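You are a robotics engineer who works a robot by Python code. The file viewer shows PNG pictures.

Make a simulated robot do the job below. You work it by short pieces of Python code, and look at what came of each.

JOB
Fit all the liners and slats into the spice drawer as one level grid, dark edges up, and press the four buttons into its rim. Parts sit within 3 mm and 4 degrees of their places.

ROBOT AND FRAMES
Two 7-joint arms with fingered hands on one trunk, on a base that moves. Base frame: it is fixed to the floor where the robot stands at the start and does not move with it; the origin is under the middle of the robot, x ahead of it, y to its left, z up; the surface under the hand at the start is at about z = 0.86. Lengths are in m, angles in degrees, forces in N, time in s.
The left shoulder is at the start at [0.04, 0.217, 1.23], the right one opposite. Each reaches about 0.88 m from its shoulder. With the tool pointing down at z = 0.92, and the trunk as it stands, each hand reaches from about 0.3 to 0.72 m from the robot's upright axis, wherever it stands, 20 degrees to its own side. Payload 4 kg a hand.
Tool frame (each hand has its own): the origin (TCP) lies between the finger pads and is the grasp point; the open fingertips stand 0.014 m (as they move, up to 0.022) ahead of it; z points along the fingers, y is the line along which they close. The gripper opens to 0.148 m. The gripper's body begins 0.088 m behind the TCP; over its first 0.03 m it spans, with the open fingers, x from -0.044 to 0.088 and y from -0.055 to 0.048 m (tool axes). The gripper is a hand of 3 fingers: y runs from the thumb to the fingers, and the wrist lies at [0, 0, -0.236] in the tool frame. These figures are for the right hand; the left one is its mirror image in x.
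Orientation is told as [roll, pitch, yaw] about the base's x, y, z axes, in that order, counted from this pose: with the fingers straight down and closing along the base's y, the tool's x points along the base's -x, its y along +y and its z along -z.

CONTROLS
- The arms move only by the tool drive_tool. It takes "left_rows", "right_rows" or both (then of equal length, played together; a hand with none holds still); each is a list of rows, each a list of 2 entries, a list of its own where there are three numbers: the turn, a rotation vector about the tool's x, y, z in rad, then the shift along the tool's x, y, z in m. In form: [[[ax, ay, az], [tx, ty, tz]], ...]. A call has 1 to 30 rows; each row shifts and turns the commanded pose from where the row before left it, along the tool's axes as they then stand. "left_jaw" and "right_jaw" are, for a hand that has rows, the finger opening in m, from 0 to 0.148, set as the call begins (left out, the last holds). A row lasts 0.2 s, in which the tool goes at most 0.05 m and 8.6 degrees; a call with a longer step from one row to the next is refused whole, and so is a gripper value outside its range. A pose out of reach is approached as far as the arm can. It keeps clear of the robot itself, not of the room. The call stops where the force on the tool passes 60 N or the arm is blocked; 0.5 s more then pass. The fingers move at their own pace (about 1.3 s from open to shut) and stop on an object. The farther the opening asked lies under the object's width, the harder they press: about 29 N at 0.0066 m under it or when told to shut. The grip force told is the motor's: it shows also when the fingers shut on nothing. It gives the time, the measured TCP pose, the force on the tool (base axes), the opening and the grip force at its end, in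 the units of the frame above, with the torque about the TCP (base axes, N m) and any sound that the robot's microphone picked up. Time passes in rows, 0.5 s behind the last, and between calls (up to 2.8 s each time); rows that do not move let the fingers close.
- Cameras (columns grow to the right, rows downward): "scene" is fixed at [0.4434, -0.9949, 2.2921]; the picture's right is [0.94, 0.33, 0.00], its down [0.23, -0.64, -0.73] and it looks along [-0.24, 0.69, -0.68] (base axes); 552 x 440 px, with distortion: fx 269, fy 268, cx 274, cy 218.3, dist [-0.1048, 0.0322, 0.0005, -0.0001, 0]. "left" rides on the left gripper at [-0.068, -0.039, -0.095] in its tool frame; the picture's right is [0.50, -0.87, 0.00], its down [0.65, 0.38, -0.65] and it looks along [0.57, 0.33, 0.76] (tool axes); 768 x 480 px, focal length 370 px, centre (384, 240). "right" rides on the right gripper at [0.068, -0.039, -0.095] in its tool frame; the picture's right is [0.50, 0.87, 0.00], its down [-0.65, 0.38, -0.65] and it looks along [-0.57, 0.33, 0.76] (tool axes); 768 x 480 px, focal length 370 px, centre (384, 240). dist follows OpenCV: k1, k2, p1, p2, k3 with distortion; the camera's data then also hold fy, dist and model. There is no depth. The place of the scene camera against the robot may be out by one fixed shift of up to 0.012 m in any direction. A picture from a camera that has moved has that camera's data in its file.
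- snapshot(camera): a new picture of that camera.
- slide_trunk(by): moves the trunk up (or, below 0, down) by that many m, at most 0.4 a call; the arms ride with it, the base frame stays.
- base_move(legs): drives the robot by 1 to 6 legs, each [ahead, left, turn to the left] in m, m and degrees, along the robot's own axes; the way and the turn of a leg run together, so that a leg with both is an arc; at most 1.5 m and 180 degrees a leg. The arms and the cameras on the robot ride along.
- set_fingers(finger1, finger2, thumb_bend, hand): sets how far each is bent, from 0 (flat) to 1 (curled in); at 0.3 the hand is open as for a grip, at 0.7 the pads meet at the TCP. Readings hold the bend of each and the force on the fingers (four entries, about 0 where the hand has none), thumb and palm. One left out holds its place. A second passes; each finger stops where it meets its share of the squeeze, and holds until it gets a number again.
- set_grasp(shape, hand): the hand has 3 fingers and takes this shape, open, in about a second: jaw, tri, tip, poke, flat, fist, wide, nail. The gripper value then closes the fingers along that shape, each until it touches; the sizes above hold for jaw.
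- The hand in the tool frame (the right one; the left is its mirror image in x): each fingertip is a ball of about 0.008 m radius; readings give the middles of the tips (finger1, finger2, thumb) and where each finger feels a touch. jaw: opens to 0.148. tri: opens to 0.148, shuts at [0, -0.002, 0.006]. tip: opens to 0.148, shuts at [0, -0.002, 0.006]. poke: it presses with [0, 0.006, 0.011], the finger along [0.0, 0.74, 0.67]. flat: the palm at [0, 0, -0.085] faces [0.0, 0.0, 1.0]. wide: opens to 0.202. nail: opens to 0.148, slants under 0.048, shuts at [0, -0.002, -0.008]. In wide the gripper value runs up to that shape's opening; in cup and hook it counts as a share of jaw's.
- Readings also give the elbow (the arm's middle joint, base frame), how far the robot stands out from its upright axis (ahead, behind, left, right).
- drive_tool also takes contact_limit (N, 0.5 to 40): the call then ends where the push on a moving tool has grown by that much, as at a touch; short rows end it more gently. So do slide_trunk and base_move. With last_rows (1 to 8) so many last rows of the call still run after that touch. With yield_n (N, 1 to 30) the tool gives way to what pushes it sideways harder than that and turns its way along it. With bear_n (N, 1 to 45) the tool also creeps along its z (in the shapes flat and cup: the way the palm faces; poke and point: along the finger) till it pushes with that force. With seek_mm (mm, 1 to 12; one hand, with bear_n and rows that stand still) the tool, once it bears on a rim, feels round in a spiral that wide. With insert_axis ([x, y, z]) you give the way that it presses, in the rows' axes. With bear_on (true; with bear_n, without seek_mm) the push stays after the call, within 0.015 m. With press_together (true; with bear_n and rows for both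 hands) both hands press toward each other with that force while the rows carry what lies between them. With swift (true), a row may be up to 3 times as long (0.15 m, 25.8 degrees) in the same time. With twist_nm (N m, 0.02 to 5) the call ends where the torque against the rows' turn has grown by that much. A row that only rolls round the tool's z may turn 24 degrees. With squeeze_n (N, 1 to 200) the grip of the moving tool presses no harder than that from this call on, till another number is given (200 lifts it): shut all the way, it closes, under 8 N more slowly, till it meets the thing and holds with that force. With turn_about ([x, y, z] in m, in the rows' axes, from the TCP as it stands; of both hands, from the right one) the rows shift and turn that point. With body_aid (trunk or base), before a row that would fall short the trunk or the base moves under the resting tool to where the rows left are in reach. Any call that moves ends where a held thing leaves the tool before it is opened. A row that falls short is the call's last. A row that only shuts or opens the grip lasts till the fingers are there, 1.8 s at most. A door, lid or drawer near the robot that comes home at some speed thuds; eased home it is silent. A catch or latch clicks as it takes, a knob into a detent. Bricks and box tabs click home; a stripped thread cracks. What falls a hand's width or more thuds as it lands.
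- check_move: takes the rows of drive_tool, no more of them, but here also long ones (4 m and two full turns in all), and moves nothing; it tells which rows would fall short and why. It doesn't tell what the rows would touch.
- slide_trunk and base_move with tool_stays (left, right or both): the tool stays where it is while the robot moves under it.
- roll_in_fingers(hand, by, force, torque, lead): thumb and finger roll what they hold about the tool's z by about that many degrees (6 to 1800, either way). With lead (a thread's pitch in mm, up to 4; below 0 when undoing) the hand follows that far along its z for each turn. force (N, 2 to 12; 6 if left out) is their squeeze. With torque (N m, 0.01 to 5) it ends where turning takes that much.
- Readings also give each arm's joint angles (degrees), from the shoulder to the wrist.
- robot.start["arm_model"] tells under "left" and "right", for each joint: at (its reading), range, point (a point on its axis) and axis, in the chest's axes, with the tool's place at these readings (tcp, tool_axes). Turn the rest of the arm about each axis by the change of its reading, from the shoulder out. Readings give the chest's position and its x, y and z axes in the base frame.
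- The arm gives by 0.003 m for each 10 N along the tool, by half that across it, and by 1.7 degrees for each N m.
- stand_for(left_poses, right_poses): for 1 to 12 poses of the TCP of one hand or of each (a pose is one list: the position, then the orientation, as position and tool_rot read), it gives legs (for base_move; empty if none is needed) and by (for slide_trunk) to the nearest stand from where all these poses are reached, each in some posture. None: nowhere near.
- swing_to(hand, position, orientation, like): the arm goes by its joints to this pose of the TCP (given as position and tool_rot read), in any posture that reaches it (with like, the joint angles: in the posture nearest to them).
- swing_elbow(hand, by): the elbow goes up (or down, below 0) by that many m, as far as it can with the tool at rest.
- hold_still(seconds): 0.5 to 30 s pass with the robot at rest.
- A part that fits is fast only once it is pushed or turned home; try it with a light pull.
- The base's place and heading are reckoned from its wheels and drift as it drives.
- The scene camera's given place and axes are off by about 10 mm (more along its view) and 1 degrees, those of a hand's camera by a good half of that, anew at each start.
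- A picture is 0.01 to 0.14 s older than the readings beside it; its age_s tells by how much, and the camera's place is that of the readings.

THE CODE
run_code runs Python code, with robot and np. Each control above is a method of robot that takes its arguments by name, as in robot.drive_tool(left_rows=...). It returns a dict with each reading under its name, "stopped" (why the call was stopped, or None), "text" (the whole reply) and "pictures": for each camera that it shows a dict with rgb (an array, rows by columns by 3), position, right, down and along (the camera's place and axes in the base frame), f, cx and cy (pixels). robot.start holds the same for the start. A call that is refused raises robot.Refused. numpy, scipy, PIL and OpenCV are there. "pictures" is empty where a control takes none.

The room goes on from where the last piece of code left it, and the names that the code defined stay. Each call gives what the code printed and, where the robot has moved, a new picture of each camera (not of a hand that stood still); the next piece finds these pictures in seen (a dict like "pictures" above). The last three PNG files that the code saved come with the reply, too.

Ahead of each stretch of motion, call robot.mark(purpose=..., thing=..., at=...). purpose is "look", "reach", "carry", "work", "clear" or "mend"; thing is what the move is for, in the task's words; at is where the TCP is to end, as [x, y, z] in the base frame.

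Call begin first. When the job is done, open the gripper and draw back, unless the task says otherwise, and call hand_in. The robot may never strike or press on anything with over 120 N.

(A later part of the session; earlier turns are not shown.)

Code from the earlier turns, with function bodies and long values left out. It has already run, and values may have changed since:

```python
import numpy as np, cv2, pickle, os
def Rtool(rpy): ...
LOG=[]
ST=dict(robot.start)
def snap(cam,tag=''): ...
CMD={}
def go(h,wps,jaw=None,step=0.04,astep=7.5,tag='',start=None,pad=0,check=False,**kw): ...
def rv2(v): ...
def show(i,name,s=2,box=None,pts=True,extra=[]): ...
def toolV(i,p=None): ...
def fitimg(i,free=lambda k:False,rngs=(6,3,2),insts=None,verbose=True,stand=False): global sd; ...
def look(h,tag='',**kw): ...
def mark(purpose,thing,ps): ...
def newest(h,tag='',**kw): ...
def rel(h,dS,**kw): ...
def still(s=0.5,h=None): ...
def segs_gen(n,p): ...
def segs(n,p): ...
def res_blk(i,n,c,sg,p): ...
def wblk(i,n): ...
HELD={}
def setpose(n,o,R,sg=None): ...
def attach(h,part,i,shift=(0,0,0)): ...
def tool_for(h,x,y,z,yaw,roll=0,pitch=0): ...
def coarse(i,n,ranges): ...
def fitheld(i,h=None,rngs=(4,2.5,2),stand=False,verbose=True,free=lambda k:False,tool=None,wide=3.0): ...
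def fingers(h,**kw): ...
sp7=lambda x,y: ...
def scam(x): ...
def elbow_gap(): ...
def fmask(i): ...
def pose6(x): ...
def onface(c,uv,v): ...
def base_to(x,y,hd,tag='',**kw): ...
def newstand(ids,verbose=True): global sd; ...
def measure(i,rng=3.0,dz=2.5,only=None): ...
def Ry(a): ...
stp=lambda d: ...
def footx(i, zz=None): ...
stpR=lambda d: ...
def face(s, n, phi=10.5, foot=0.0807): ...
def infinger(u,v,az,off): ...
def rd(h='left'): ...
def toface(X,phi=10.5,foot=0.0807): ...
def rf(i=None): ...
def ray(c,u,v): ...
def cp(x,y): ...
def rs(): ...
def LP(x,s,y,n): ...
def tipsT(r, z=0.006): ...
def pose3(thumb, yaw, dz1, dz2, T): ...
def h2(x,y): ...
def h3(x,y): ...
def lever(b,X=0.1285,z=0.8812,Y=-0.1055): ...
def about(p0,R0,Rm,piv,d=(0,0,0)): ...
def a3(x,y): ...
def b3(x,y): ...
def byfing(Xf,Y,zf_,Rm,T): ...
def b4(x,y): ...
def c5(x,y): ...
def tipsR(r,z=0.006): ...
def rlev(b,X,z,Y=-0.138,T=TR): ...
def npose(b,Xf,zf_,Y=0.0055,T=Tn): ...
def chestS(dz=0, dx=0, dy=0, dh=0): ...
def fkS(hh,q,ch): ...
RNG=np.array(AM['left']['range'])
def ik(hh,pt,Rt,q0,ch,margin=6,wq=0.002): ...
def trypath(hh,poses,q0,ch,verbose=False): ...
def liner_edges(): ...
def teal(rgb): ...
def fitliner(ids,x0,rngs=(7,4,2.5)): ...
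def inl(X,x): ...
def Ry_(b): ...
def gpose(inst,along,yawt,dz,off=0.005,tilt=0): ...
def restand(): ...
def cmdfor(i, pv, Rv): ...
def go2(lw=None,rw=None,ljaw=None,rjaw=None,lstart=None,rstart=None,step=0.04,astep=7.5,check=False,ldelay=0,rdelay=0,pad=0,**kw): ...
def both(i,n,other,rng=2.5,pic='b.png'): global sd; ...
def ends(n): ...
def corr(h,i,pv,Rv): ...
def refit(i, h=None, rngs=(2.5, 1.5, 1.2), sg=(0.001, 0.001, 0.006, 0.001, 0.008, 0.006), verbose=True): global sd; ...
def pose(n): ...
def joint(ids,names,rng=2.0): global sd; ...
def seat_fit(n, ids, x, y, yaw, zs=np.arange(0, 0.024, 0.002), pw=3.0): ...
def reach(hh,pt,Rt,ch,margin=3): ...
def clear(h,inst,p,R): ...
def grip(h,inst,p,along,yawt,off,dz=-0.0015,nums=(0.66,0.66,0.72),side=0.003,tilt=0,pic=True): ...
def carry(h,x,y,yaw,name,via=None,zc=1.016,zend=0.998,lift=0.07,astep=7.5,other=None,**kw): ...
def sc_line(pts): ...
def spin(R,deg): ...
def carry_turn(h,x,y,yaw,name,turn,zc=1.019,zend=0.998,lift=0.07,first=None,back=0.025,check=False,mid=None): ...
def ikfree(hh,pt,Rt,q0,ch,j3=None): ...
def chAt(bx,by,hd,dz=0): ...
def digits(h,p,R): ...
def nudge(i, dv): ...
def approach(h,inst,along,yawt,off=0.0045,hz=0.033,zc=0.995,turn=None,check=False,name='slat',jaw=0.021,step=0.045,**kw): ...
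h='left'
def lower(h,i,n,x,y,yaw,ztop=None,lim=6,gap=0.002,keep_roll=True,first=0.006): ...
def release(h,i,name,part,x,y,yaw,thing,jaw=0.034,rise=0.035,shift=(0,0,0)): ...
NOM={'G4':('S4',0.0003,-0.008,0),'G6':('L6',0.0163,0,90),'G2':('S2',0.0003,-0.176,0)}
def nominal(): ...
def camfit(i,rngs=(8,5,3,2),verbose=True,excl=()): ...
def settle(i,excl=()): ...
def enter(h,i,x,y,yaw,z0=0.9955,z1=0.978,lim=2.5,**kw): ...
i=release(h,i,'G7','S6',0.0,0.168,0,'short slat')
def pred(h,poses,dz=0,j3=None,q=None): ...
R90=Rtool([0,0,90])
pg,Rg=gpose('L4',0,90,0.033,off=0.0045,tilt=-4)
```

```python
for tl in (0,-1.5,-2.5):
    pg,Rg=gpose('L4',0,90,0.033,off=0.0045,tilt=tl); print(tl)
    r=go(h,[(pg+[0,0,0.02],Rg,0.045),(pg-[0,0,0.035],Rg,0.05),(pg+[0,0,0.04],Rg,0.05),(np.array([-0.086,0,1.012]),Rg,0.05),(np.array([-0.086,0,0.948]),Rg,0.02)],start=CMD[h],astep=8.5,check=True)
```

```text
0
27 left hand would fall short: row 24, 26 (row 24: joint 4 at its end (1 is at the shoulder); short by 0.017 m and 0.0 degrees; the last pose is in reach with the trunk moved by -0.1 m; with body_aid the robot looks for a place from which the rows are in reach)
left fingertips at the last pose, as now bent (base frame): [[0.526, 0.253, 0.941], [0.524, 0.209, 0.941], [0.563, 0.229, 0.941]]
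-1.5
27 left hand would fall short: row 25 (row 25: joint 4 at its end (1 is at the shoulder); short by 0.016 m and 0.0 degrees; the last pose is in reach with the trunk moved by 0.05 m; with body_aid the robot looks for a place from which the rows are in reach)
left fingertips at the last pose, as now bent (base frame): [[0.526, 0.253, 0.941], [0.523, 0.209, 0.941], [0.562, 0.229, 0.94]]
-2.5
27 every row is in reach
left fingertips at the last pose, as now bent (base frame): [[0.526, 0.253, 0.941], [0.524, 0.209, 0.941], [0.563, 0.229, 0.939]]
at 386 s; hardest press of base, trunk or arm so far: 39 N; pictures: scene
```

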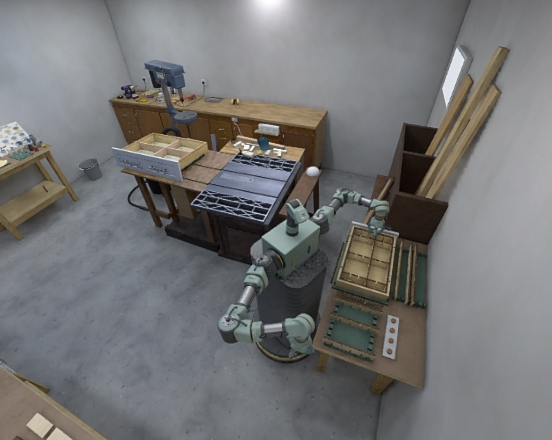

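```python
def approach(h,inst,along,yawt,off=0.0045,hz=0.033,zc=0.995,turn=None,check=False,name='slat',jaw=0.021,step=0.045,tilt=0,**kw):
    p0,R0=CMD[h]; pg,Rg=gpose(inst,along,yawt,hz,off=off,tilt=tilt)
    u=pg-p0; u[2]=0; D=np.linalg.norm(u); u/=D
    a=p0+u*0.02; a[2]=max(zc,p0[2])
    b=pg-u*0.035; b[2]=max(zc-0.012,pg[2]+0.02)
    if turn is None:
        wps=[(a,R0,0.03),(b,Rg,step),(pg-u*0.006+[0,0,0.008],Rg,0.03),(pg,Rg,0.012)]
    else:
        m=(a+b)/2
        wps=[(a,R0,0.03),(m,spin(Rg,-turn/2),step),(b,Rg,step),(pg-u*0.006+[0,0,0.008],Rg,0.03),(pg,Rg,0.012)]
    if check: return go(h,wps,start=(p0,R0),astep=8.5,check=True)
    mark('reach',name,pg-[0,0,hz])
    return go(h,wps,start=(p0,R0),astep=8.5,jaw=jaw,**kw)
r=approach(h,'L4',0,90,name='long slat',tilt=-3)
i,p,R=look(h,rngs=(10,6,3,2)); clear(h,'L4',p,R); show(i,'a.png',2); print('vision-cmd',np.round((p-CMD[h][0])*1e3,1))
```

```text
t 389.9 left [0.9131, 0.2146, 0.9571] [2.8, 0.1, 87.3] F [0.7, -0.3, -0.5] T [-0.04, 0.0, 0.03] w 0.0207 gf 0.0 q [93.1, 47.1, -101.7, 34.7, -114.9, 107.8, -24.3] chest z 1.1998 stopped: None
    left joints allow a turn about the tool's z of: [150.0, -200.0]
    hardest press of base, trunk or arm so far: 39 N
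    stops so far: 4
n 900 median |r| 0.437 {221: (900, 0.44)}
img 221 tool(vision) [2.901e-01 8.000e-04 9.580e-01] [ 2.82 -0.26 90.13] minus reading [0.3 0.2 0.9] [ 0.02 -0.36 -0.13]
  tip along 16.5  gap 0.2  height 28.1
  tip along -14.9  gap 0.6  height 27.1
  tip along 1.6  gap 3.1  height 26.4
vision-cmd [1.5 1.  0.3]
at 390 s; hardest press of base, trunk or arm so far: 39 N; pictures: scene, left, a.png
```

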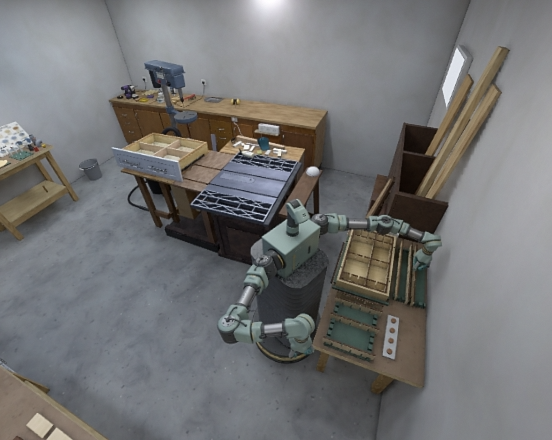

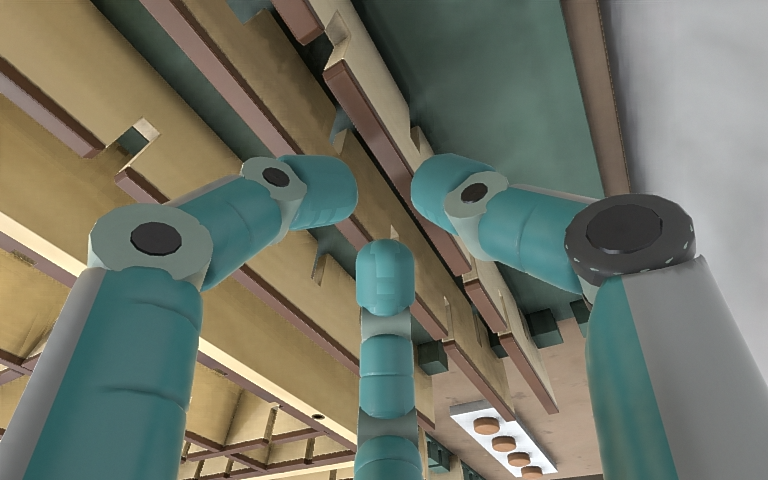

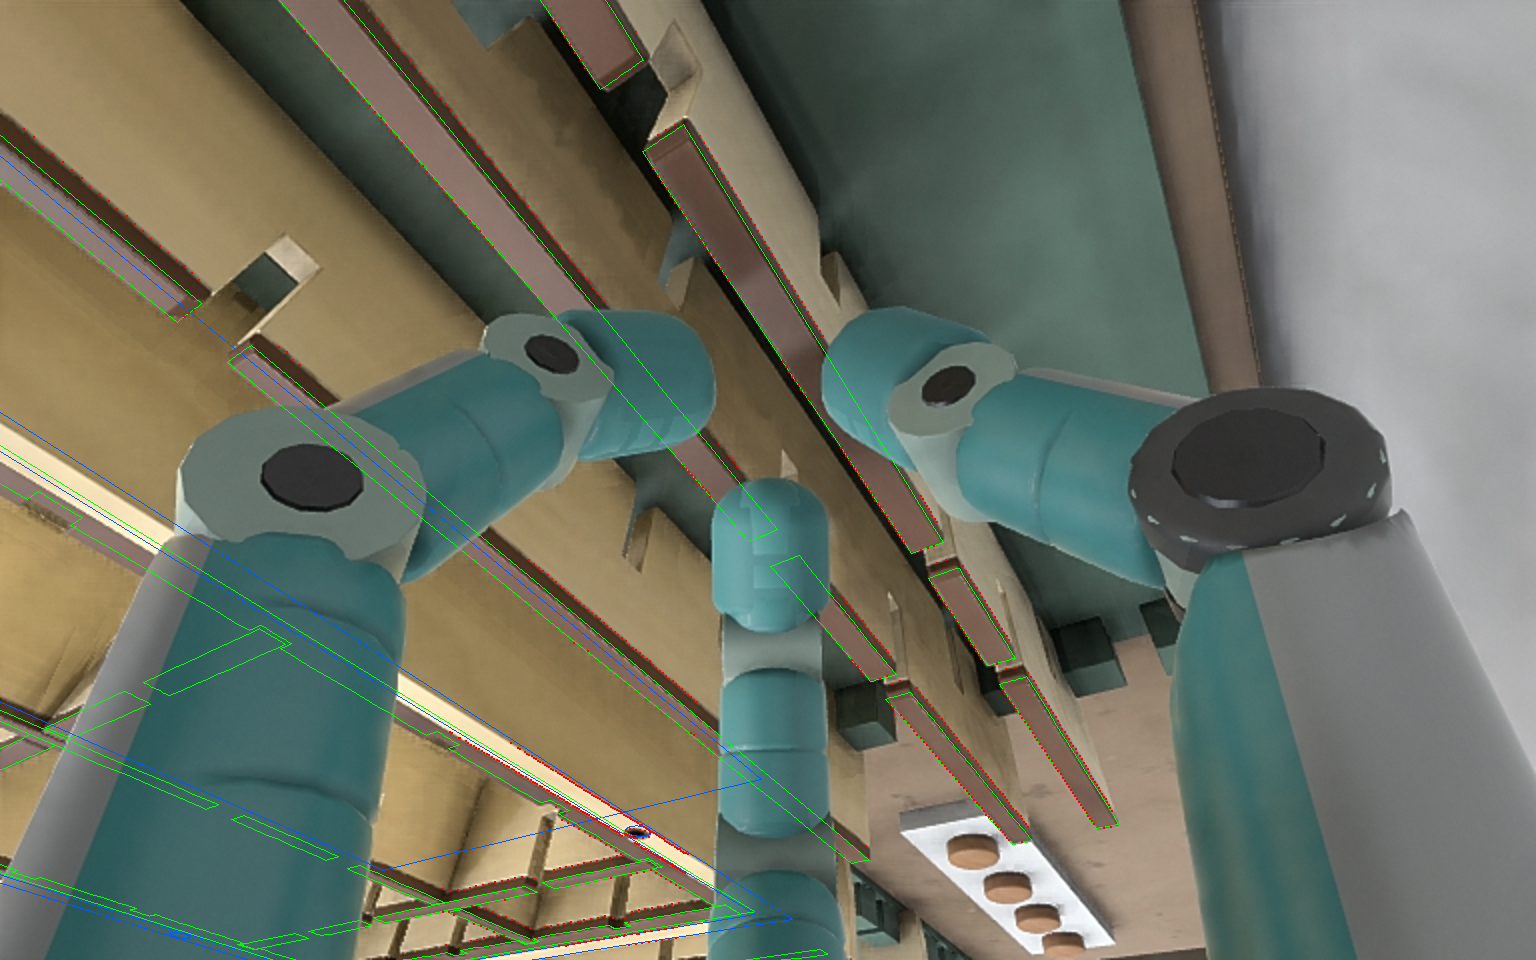

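```python
res=grip(h,'L4',p,0,90,0.0042,dz=-0.001,tilt=-3); print(res)
if res: i,n=res
```

```text
t 392.0 left [0.9151, 0.2116, 0.9243] [2.8, 0.1, 87.3] F [-0.3, 0.5, -0.4] T [-0.01, 0.01, -0.02] w 0.0207 gf 0.1 q [88.8, 45.8, -100.0, 32.3, -113.2, 104.0, -23.6] chest z 1.1998 stopped: None
    left joints allow a turn about the tool's z of: [150.0, -200.0]
    hardest press of base, trunk or arm so far: 39 N
    stops so far: 4
tips [[-0.0155, 0.0088, 0.0057], [0.0159, 0.0092, 0.0066], [-0.0005, -0.0183, 0.006]] w 0.0207 ff [0.0, 0.1, 0.0, 0.1, 0.1, 0.0] bend [0.65, 0.65, 0.65]
t 393.3 left [0.915, 0.2116, 0.9241] [2.8, 0.1, 87.3] F [-0.7, -1.1, 0.4] T [0.02, -0.02, -0.01] w 0.0082 gf 12.8 q [88.8, 45.8, -100.0, 32.4, -113.2, 103.9, -23.5] chest z 1.1998 stopped: None
    hardest press of base, trunk or arm so far: 39 N
    stops so far: 4
   tips [[-0.0136, 0.0107, 0.0062], [0.0139, 0.0112, 0.0072], [0.0007, -0.0086, 0.0046]] ff [6.2, 6.8, 0.0, 0.0, 13.3, 0.0] bend [0.65, 0.65, 0.69] [[-0.0146, 0.0049, 0.006], [0.0135, 0.0059, 0.006], [-0.0003, -0.0023, 0.006]]
  coarse 0.53 (array([0. , 0.1]), 0.001) 0.55 [0. 0.] [ 0.0004 -0.001  -0.001 ]
n 609 median |r| 0.163 {222: (609, 0.16)}
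img 222 tool(vision) [ 0.2909 -0.0023  0.923 ] [2.680e+00 9.000e-02 9.017e+01] minus reading [-0.9  0.1 -1.1] [-0.12 -0.01 -0.09]
  held L4h222 at [ 0.288  -0.001   0.9237] yaw/roll/pitch [90.05 -5.11  0.29] sd [0.16, 0.11, 0.26, 0.06, 0.1, 0.11] in tool [-0.0013  0.0029 -0.0005] n [149, 148]
(222, 'L4h222')
at 393 s; hardest press of base, trunk or arm so far: 39 N; pictures: scene, left, a.png
```

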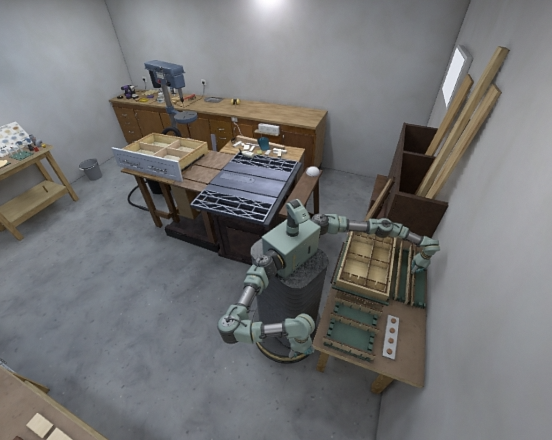

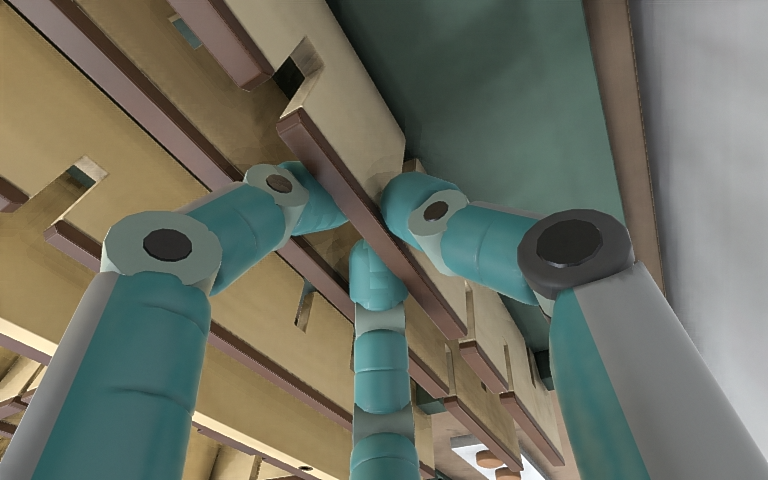

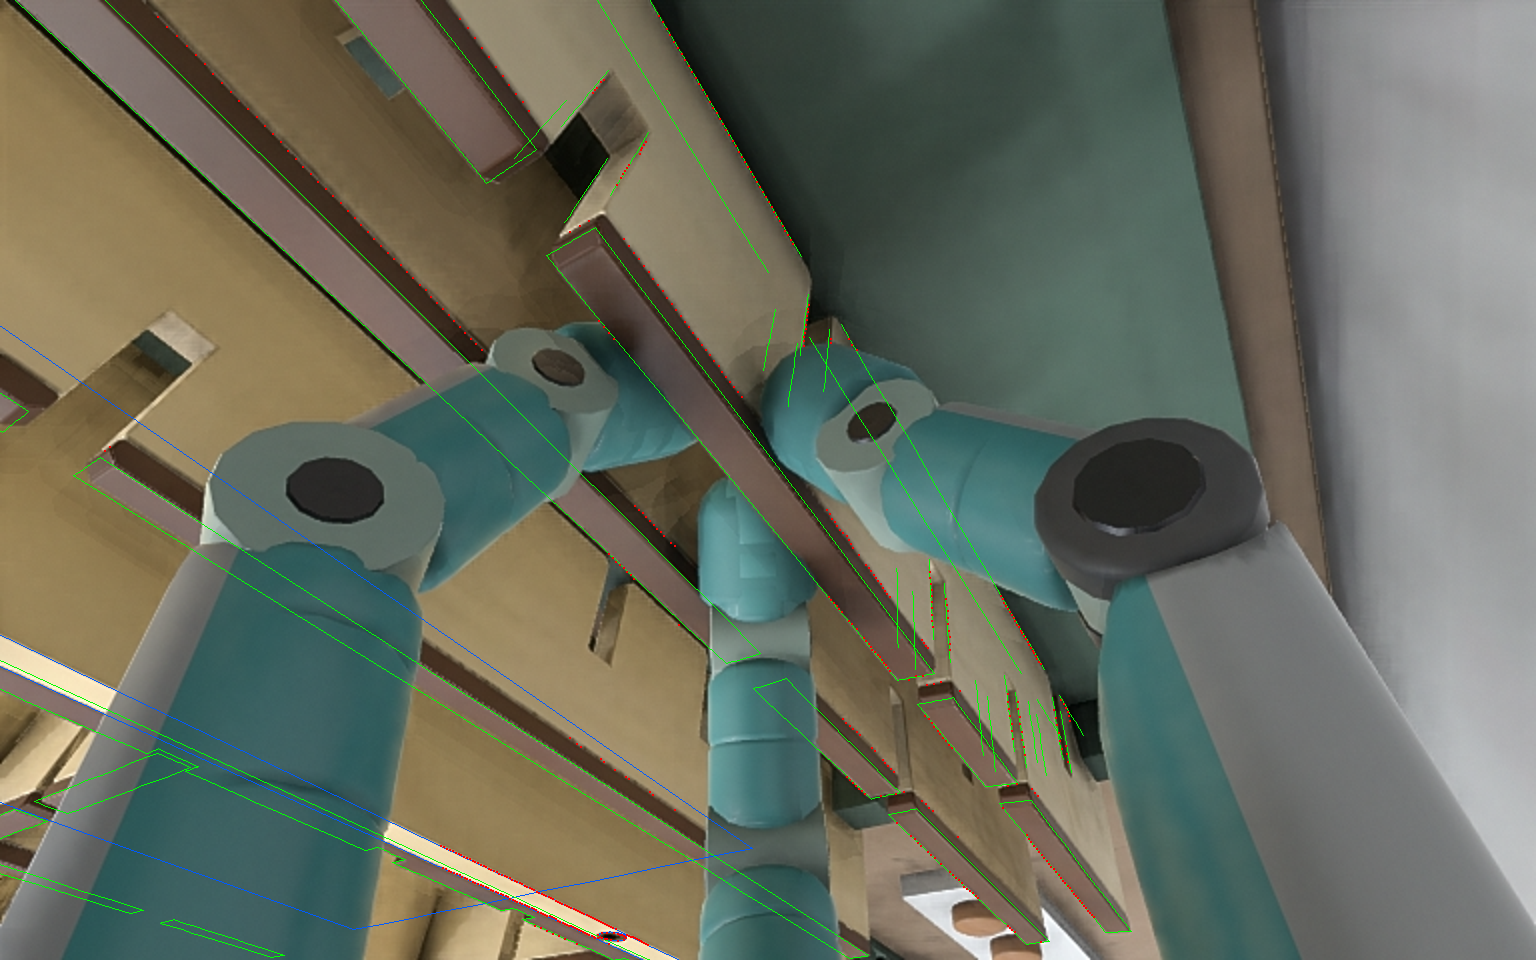

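```python
p0,R0=CMD[h]
r=go(h,[(p0+[0.0045,0.001,0],R0,0.0025)],start=CMD[h])
r=fingers(h,finger1=0.665,finger2=0.665,thumb_bend=0.72)
e=snap(h); i=e['id']; n=fitheld(i,wide=1.0); show(i,'a.png',2)
```

```text
t 394.2 left [0.9187, 0.2123, 0.9249] [2.9, 0.1, 87.4] F [-0.1, 0.0, -0.4] T [0.01, 0.01, 0.02] w 0.0081 gf 18.2 q [88.5, 43.9, -100.2, 27.8, -112.8, 104.4, -26.4] chest z 1.1998 stopped: None
    left joints allow a turn about the tool's z of: [140.0, -200.0]
    hardest press of base, trunk or arm so far: 39 N
    stops so far: 4
t 395.6 left [0.9192, 0.2123, 0.9257] [2.7, 0.1, 87.3] F [-0.2, -0.6, 1.7] T [-0.01, -0.01, 0.04] w 0.0086 gf 14.4 q [88.6, 43.9, -100.2, 27.8, -112.9, 104.4, -26.4] chest z 1.1998 stopped: None
    hardest press of base, trunk or arm so far: 39 N
    stops so far: 4
   tips [[-0.0143, 0.0093, 0.0055], [0.0141, 0.0083, 0.0073], [0.0001, -0.0109, 0.0071]] ff [6.9, 7.0, 0.0, 0.1, 14.4, 0.1] bend [0.65, 0.65, 0.7] [[-0.014, 0.0026, 0.0063], [0.0144, 0.0039, 0.0067], [-0.0002, -0.0049, 0.007]]
  coarse 0.41 (array([ 0.5, -0.6]), -0.001) 0.51 [0.  0.6] [-0.0004 -0.002  -0.001 ]
n 586 median |r| 0.300 {223: (586, 0.3)}
img 223 tool(vision) [ 0.2952 -0.002   0.9245] [ 2.49  0.1  90.06] minus reading [-0.8 -0.6 -1.2] [-0.21  0.   -0.2 ]
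  held L4h223 at [ 0.2942 -0.0013  0.9237] yaw/roll/pitch [ 9.022e+01 -5.000e-02  6.000e-02] sd [0.16, 0.19, 0.29, 0.07, 0.24, 0.15] in tool [-0.0007  0.001   0.0009] n [191, 66]
at 396 s; hardest press of base, trunk or arm so far: 39 N; pictures: scene, left, a.png
```

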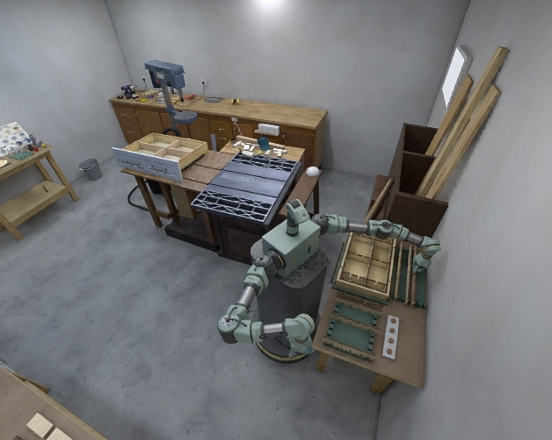

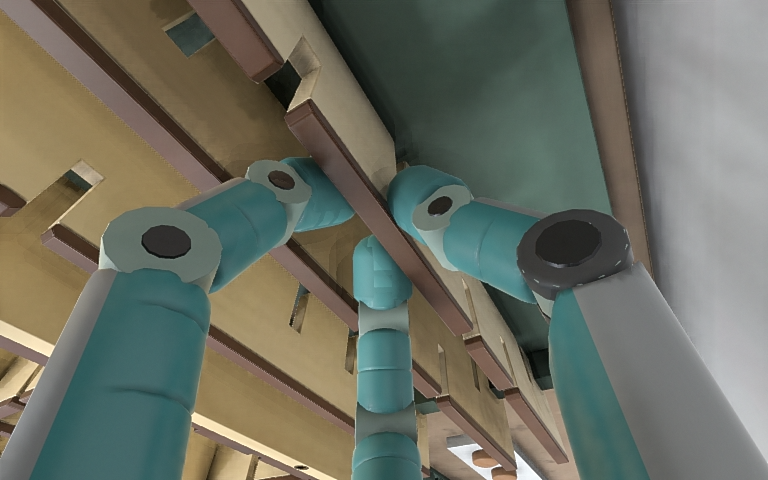

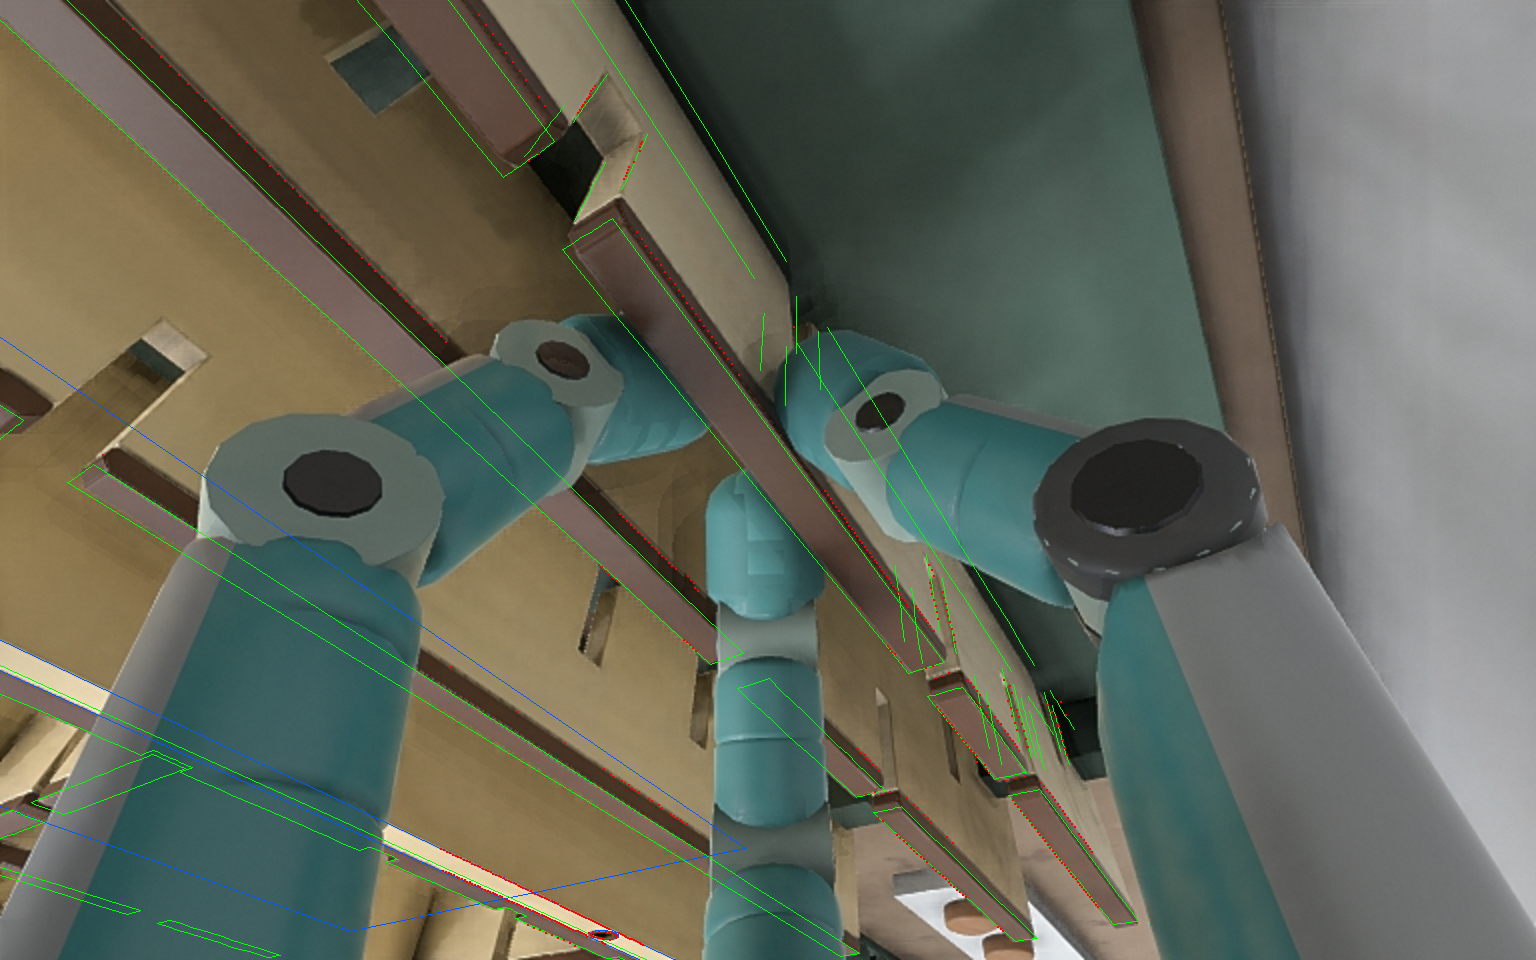

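```python
part,d,Q=HELD[h]; HELD[h]=(part,d+[0,-0.001,-0.001],Q@rv2([np.radians(1.5),0,0]))
n=fitheld(i,wide=1.0); show(i,'a.png',2)
```

```text
coarse 0.57 (array([-0.5, -0.2]), -0.0005) 0.6 [0.2 0.3] [0.0004 0.     0.002 ]
n 659 median |r| 0.230 {223: (659, 0.23)}
img 223 tool(vision) [ 0.2951 -0.0025  0.9243] [ 2.54  0.1  90.06] minus reading [-0.9 -1.1 -1.4] [-0.16  0.   -0.2 ]
  held L4h223 at [ 2.955e-01 -8.000e-04  9.245e-01] yaw/roll/pitch [89.76  2.97 -0.14] sd [0.18, 0.34, 0.27, 0.06, 0.1, 0.1] in tool [-0.0017 -0.0004 -0.0002] n [166, 165]
at 396 s; hardest press of base, trunk or arm so far: 39 N; pictures: a.png
```

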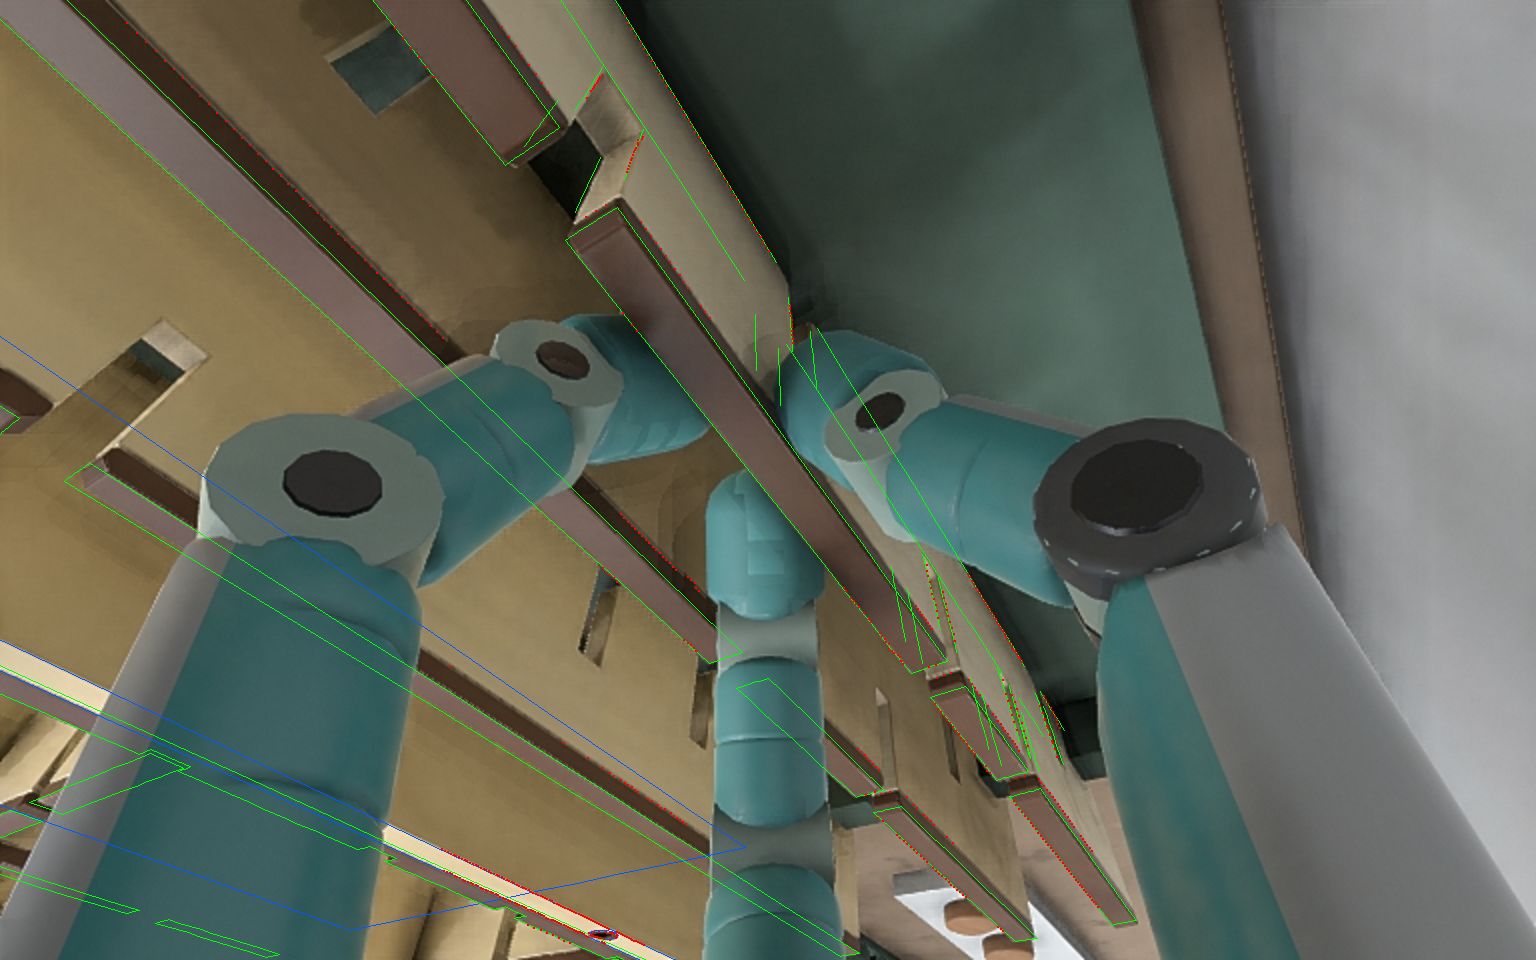

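```python
p0,R0=CMD[h]
mark('carry','long slat',np.array([-0.0816,0,0.95]))
r=go(h,[(p0+[-0.001,0,0.008],R0,0.008),(p0+[-0.003,0,0.05],R0,0.021),(p0+[-0.010,0,0.078],R0,0.03)],start=CMD[h]); rd(h)
e=snap(h); i=e['id']; n=fitheld(i,wide=2.0); ends(n); show(i,'a.png',2)
```

```text
t 397.5 left [0.9107, 0.2151, 1.0006] [2.7, 0.1, 87.3] F [0.3, -0.4, -1.3] T [-0.01, 0.01, 0.0] w 0.0081 gf 19.3 q [98.9, 47.8, -104.5, 36.6, -116.6, 113.1, -26.0] chest z 1.1997 stopped: None
    left joints allow a turn about the tool's z of: [140.0, -200.0]
    hardest press of base, trunk or arm so far: 39 N
    stops so far: 4
tips [[-0.015, 0.0051, 0.0044], [0.014, 0.0063, 0.0059], [0.0004, -0.0129, 0.0082]] w 0.0081 ff [9.7, 9.7, 0.0, 0.1, 19.9, 0.0] bend [0.67, 0.66, 0.7]
left_touch: [[-0.0151, -0.0001, 0.0076], [0.0135, -0.0003, 0.0082], [0.0, -0.0077, 0.0085]]
  coarse 0.23 (array([-0.25,  0.8 ]), -0.001) 0.27 [-0.2  0.6] [-0.0004 -0.002   0.    ]
n 1033 median |r| 0.292 {224: (1033, 0.29)}
img 224 tool(vision) [2.8700e-01 9.0000e-04 1.0004e+00] [2.760e+00 5.000e-02 9.003e+01] minus reading [-0.4  0.  -0.2] [ 0.06 -0.05 -0.23]
  held L4h224 at [0.2905 0.0022 0.9952] yaw/roll/pitch [88.64  6.15  2.79] sd [0.15, 0.2, 0.25, 0.05, 0.09, 0.12] in tool [-0.0013 -0.0037  0.005 ] n [221, 149]
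bottom ends [ 0.2791 -0.2313  0.9468] [0.2888 0.2302 0.9244]
at 397 s; hardest press of base, trunk or arm so far: 39 N; pictures: scene, left, a.png
```

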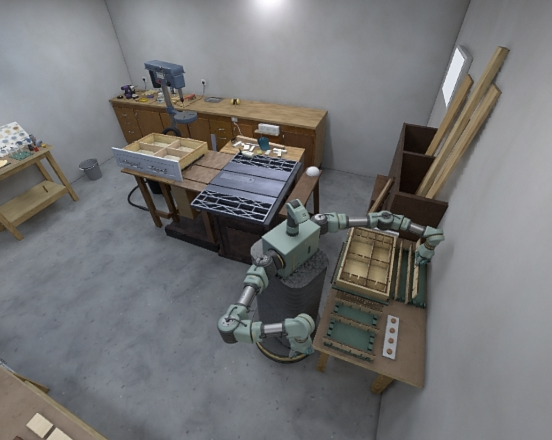

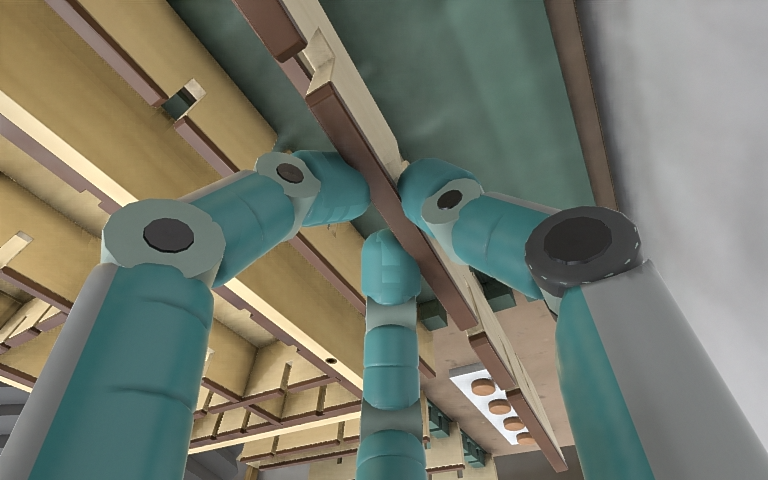

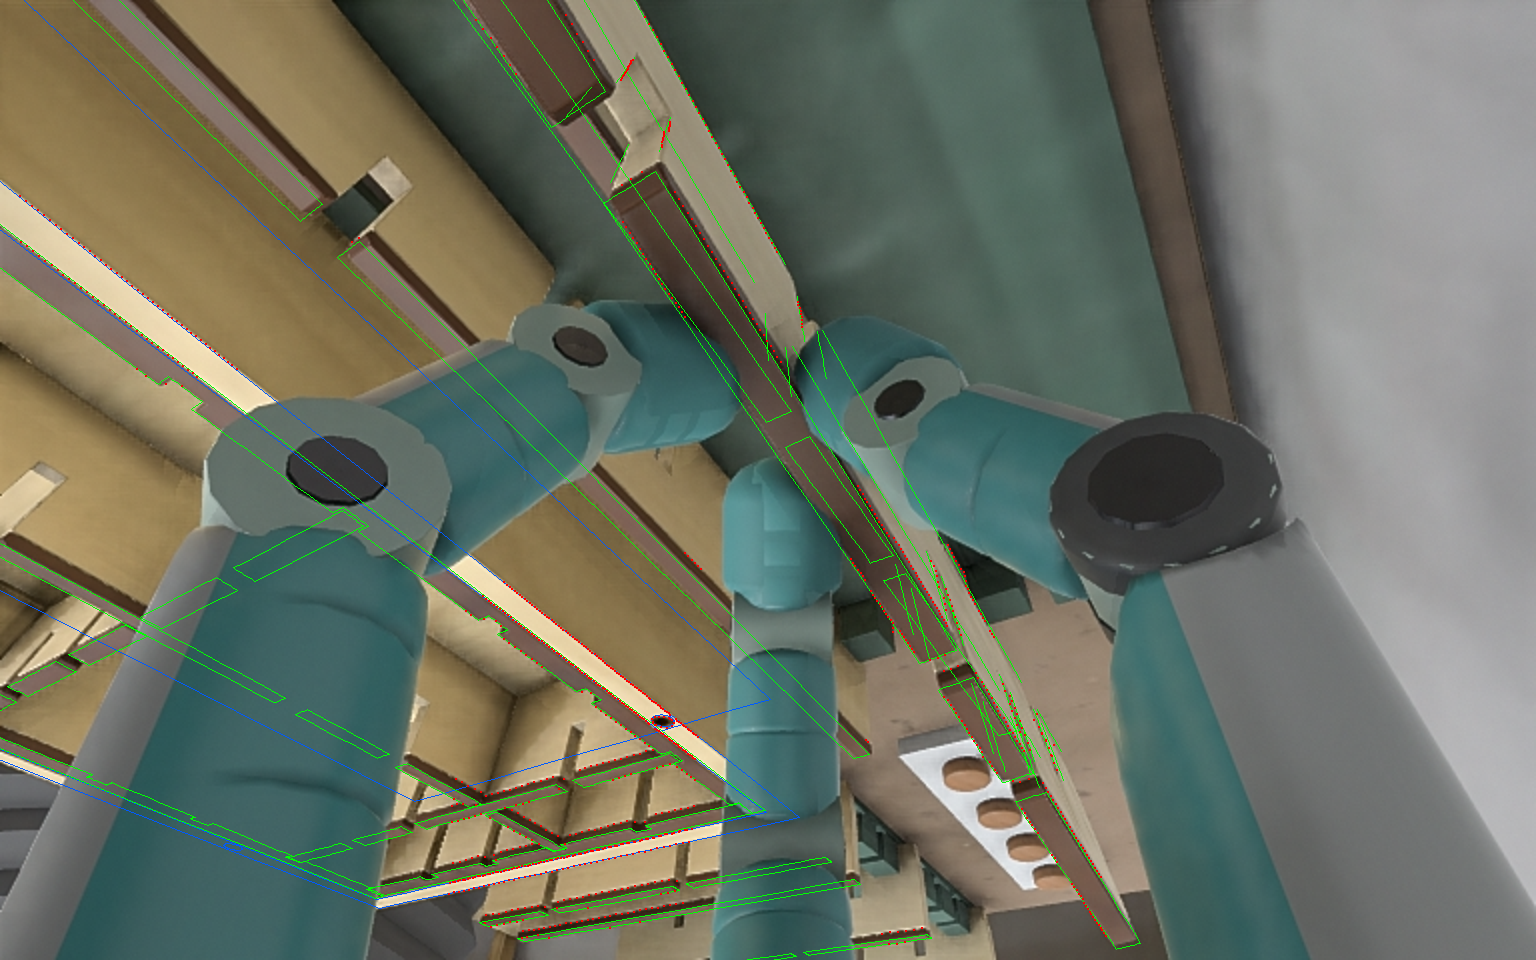

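```python
X4=0.2931
pa,Ra=corr(h,i,*tool_for(h,X4+0.001,0.0,0.956,90,roll=1.0))
p0,R0=CMD[h]; print(np.round(pa,4),np.round(pa-p0,4))
mark('mend','long slat',tool_for(h,X4,0.0,0.925,90,roll=1.0)[0])
r=go(h,[(pa,Ra,0.008)],start=CMD[h],astep=1.5); rd(h)
e=snap(h); i=e['id']; n=fitheld(i,wide=2.0); ends(n); show(i,'a.png',2)
```

```text
[ 0.2881 -0.0028  0.9618] [ 0.0032 -0.0025 -0.0396]
t 399.2 left [0.9131, 0.2119, 0.9639] [-2.7, -2.4, 88.9] F [0.2, 0.1, -0.3] T [0.02, 0.0, -0.02] w 0.0 gf 0.1 q [94.8, 52.9, -100.6, 50.6, -118.5, 102.2, -9.8] chest z 1.1998 stopped: stopped in row 5 (left hand): the held thing left the tool; the commanded pose is now the measured one
    left joints allow a turn about the tool's z of: [160.0, -200.0]
    hardest press of base, trunk or arm so far: 39 N
    stops so far: 4
    stopped in row 5 (left hand): the held thing left the tool; the commanded pose is now the measured one
tips [[-0.0097, -0.0002, 0.0045], [0.0114, -0.0009, 0.0042], [-0.0005, -0.0091, 0.0054]] w 0.0 ff [0.1, 0.1, 0.0, 0.0, 0.0, 0.0] bend [0.7, 0.7, 0.69]
  coarse 0.21 (array([ 1.7500000e+00, -4.4408921e-16]), -0.001) 0.22 [-0.2  0.6] [ 0.    -0.002 -0.001]
n 638 median |r| 0.480 {225: (638, 0.48)}
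img 225 tool(vision) [ 0.2893 -0.0031  0.9636] [-2.78 -2.69 91.79] minus reading [-0.6 -1.  -0.3] [-0.08 -0.29 -0.07]
  held L4h225 at [ 0.2957 -0.0019  0.9581] yaw/roll/pitch [93.3   0.75 -0.31] sd [0.18, 0.17, 0.74, 0.08, 0.16, 0.28] in tool [-0.0007 -0.0062  0.0059] n [33, 81]
bottom ends [ 0.3082 -0.2323  0.8968] [0.2816 0.229  0.8993]
at 399 s; hardest press of base, trunk or arm so far: 39 N; pictures: scene, left, a.png
```

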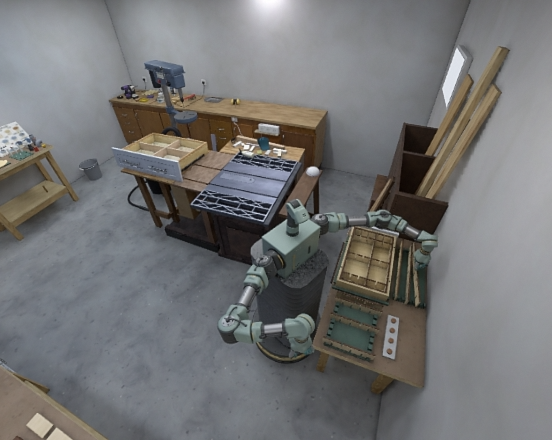

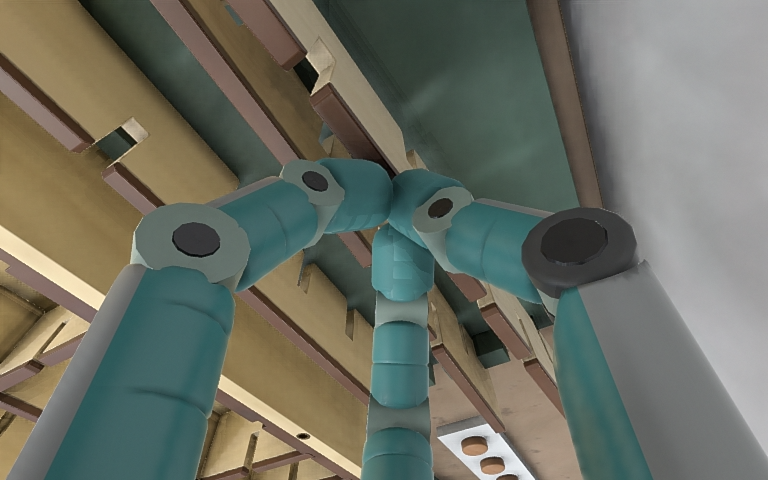

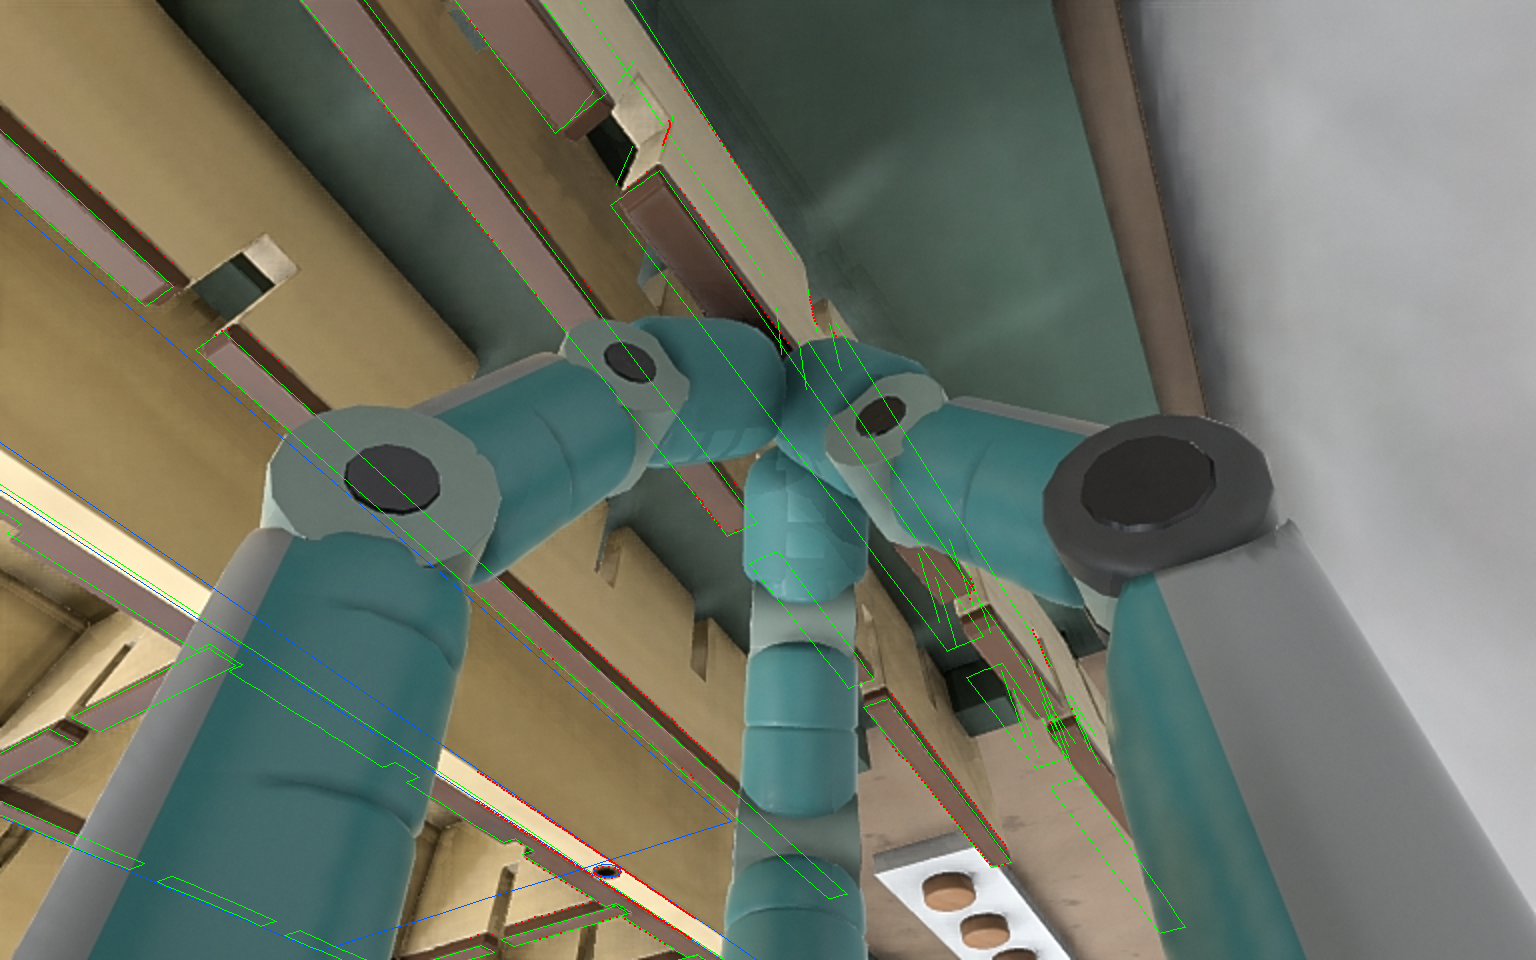

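```python
HELD[h]=None
e=snap(h); i=e['id']; p,R=fitimg(i,rngs=(6,4,2)); CMD[h]=toolV(i)
print(ST.get('sound'), [k for k in ST if 'sound' in k or 'hear' in k])
from PIL import Image
im=Image.fromarray(LOG[i]['rgb']).resize((1536,960),Image.LANCZOS); im.save('b.png')
```

```text
n 523 median |r| 0.543 {226: (523, 0.54)}
img 226 tool(vision) [ 0.2893 -0.0031  0.9637] [-2.75 -2.73 91.78] minus reading [-0.6 -0.9 -0.2] [-0.05 -0.33 -0.08]
None []
at 399 s; hardest press of base, trunk or arm so far: 39 N; pictures: b.png
```

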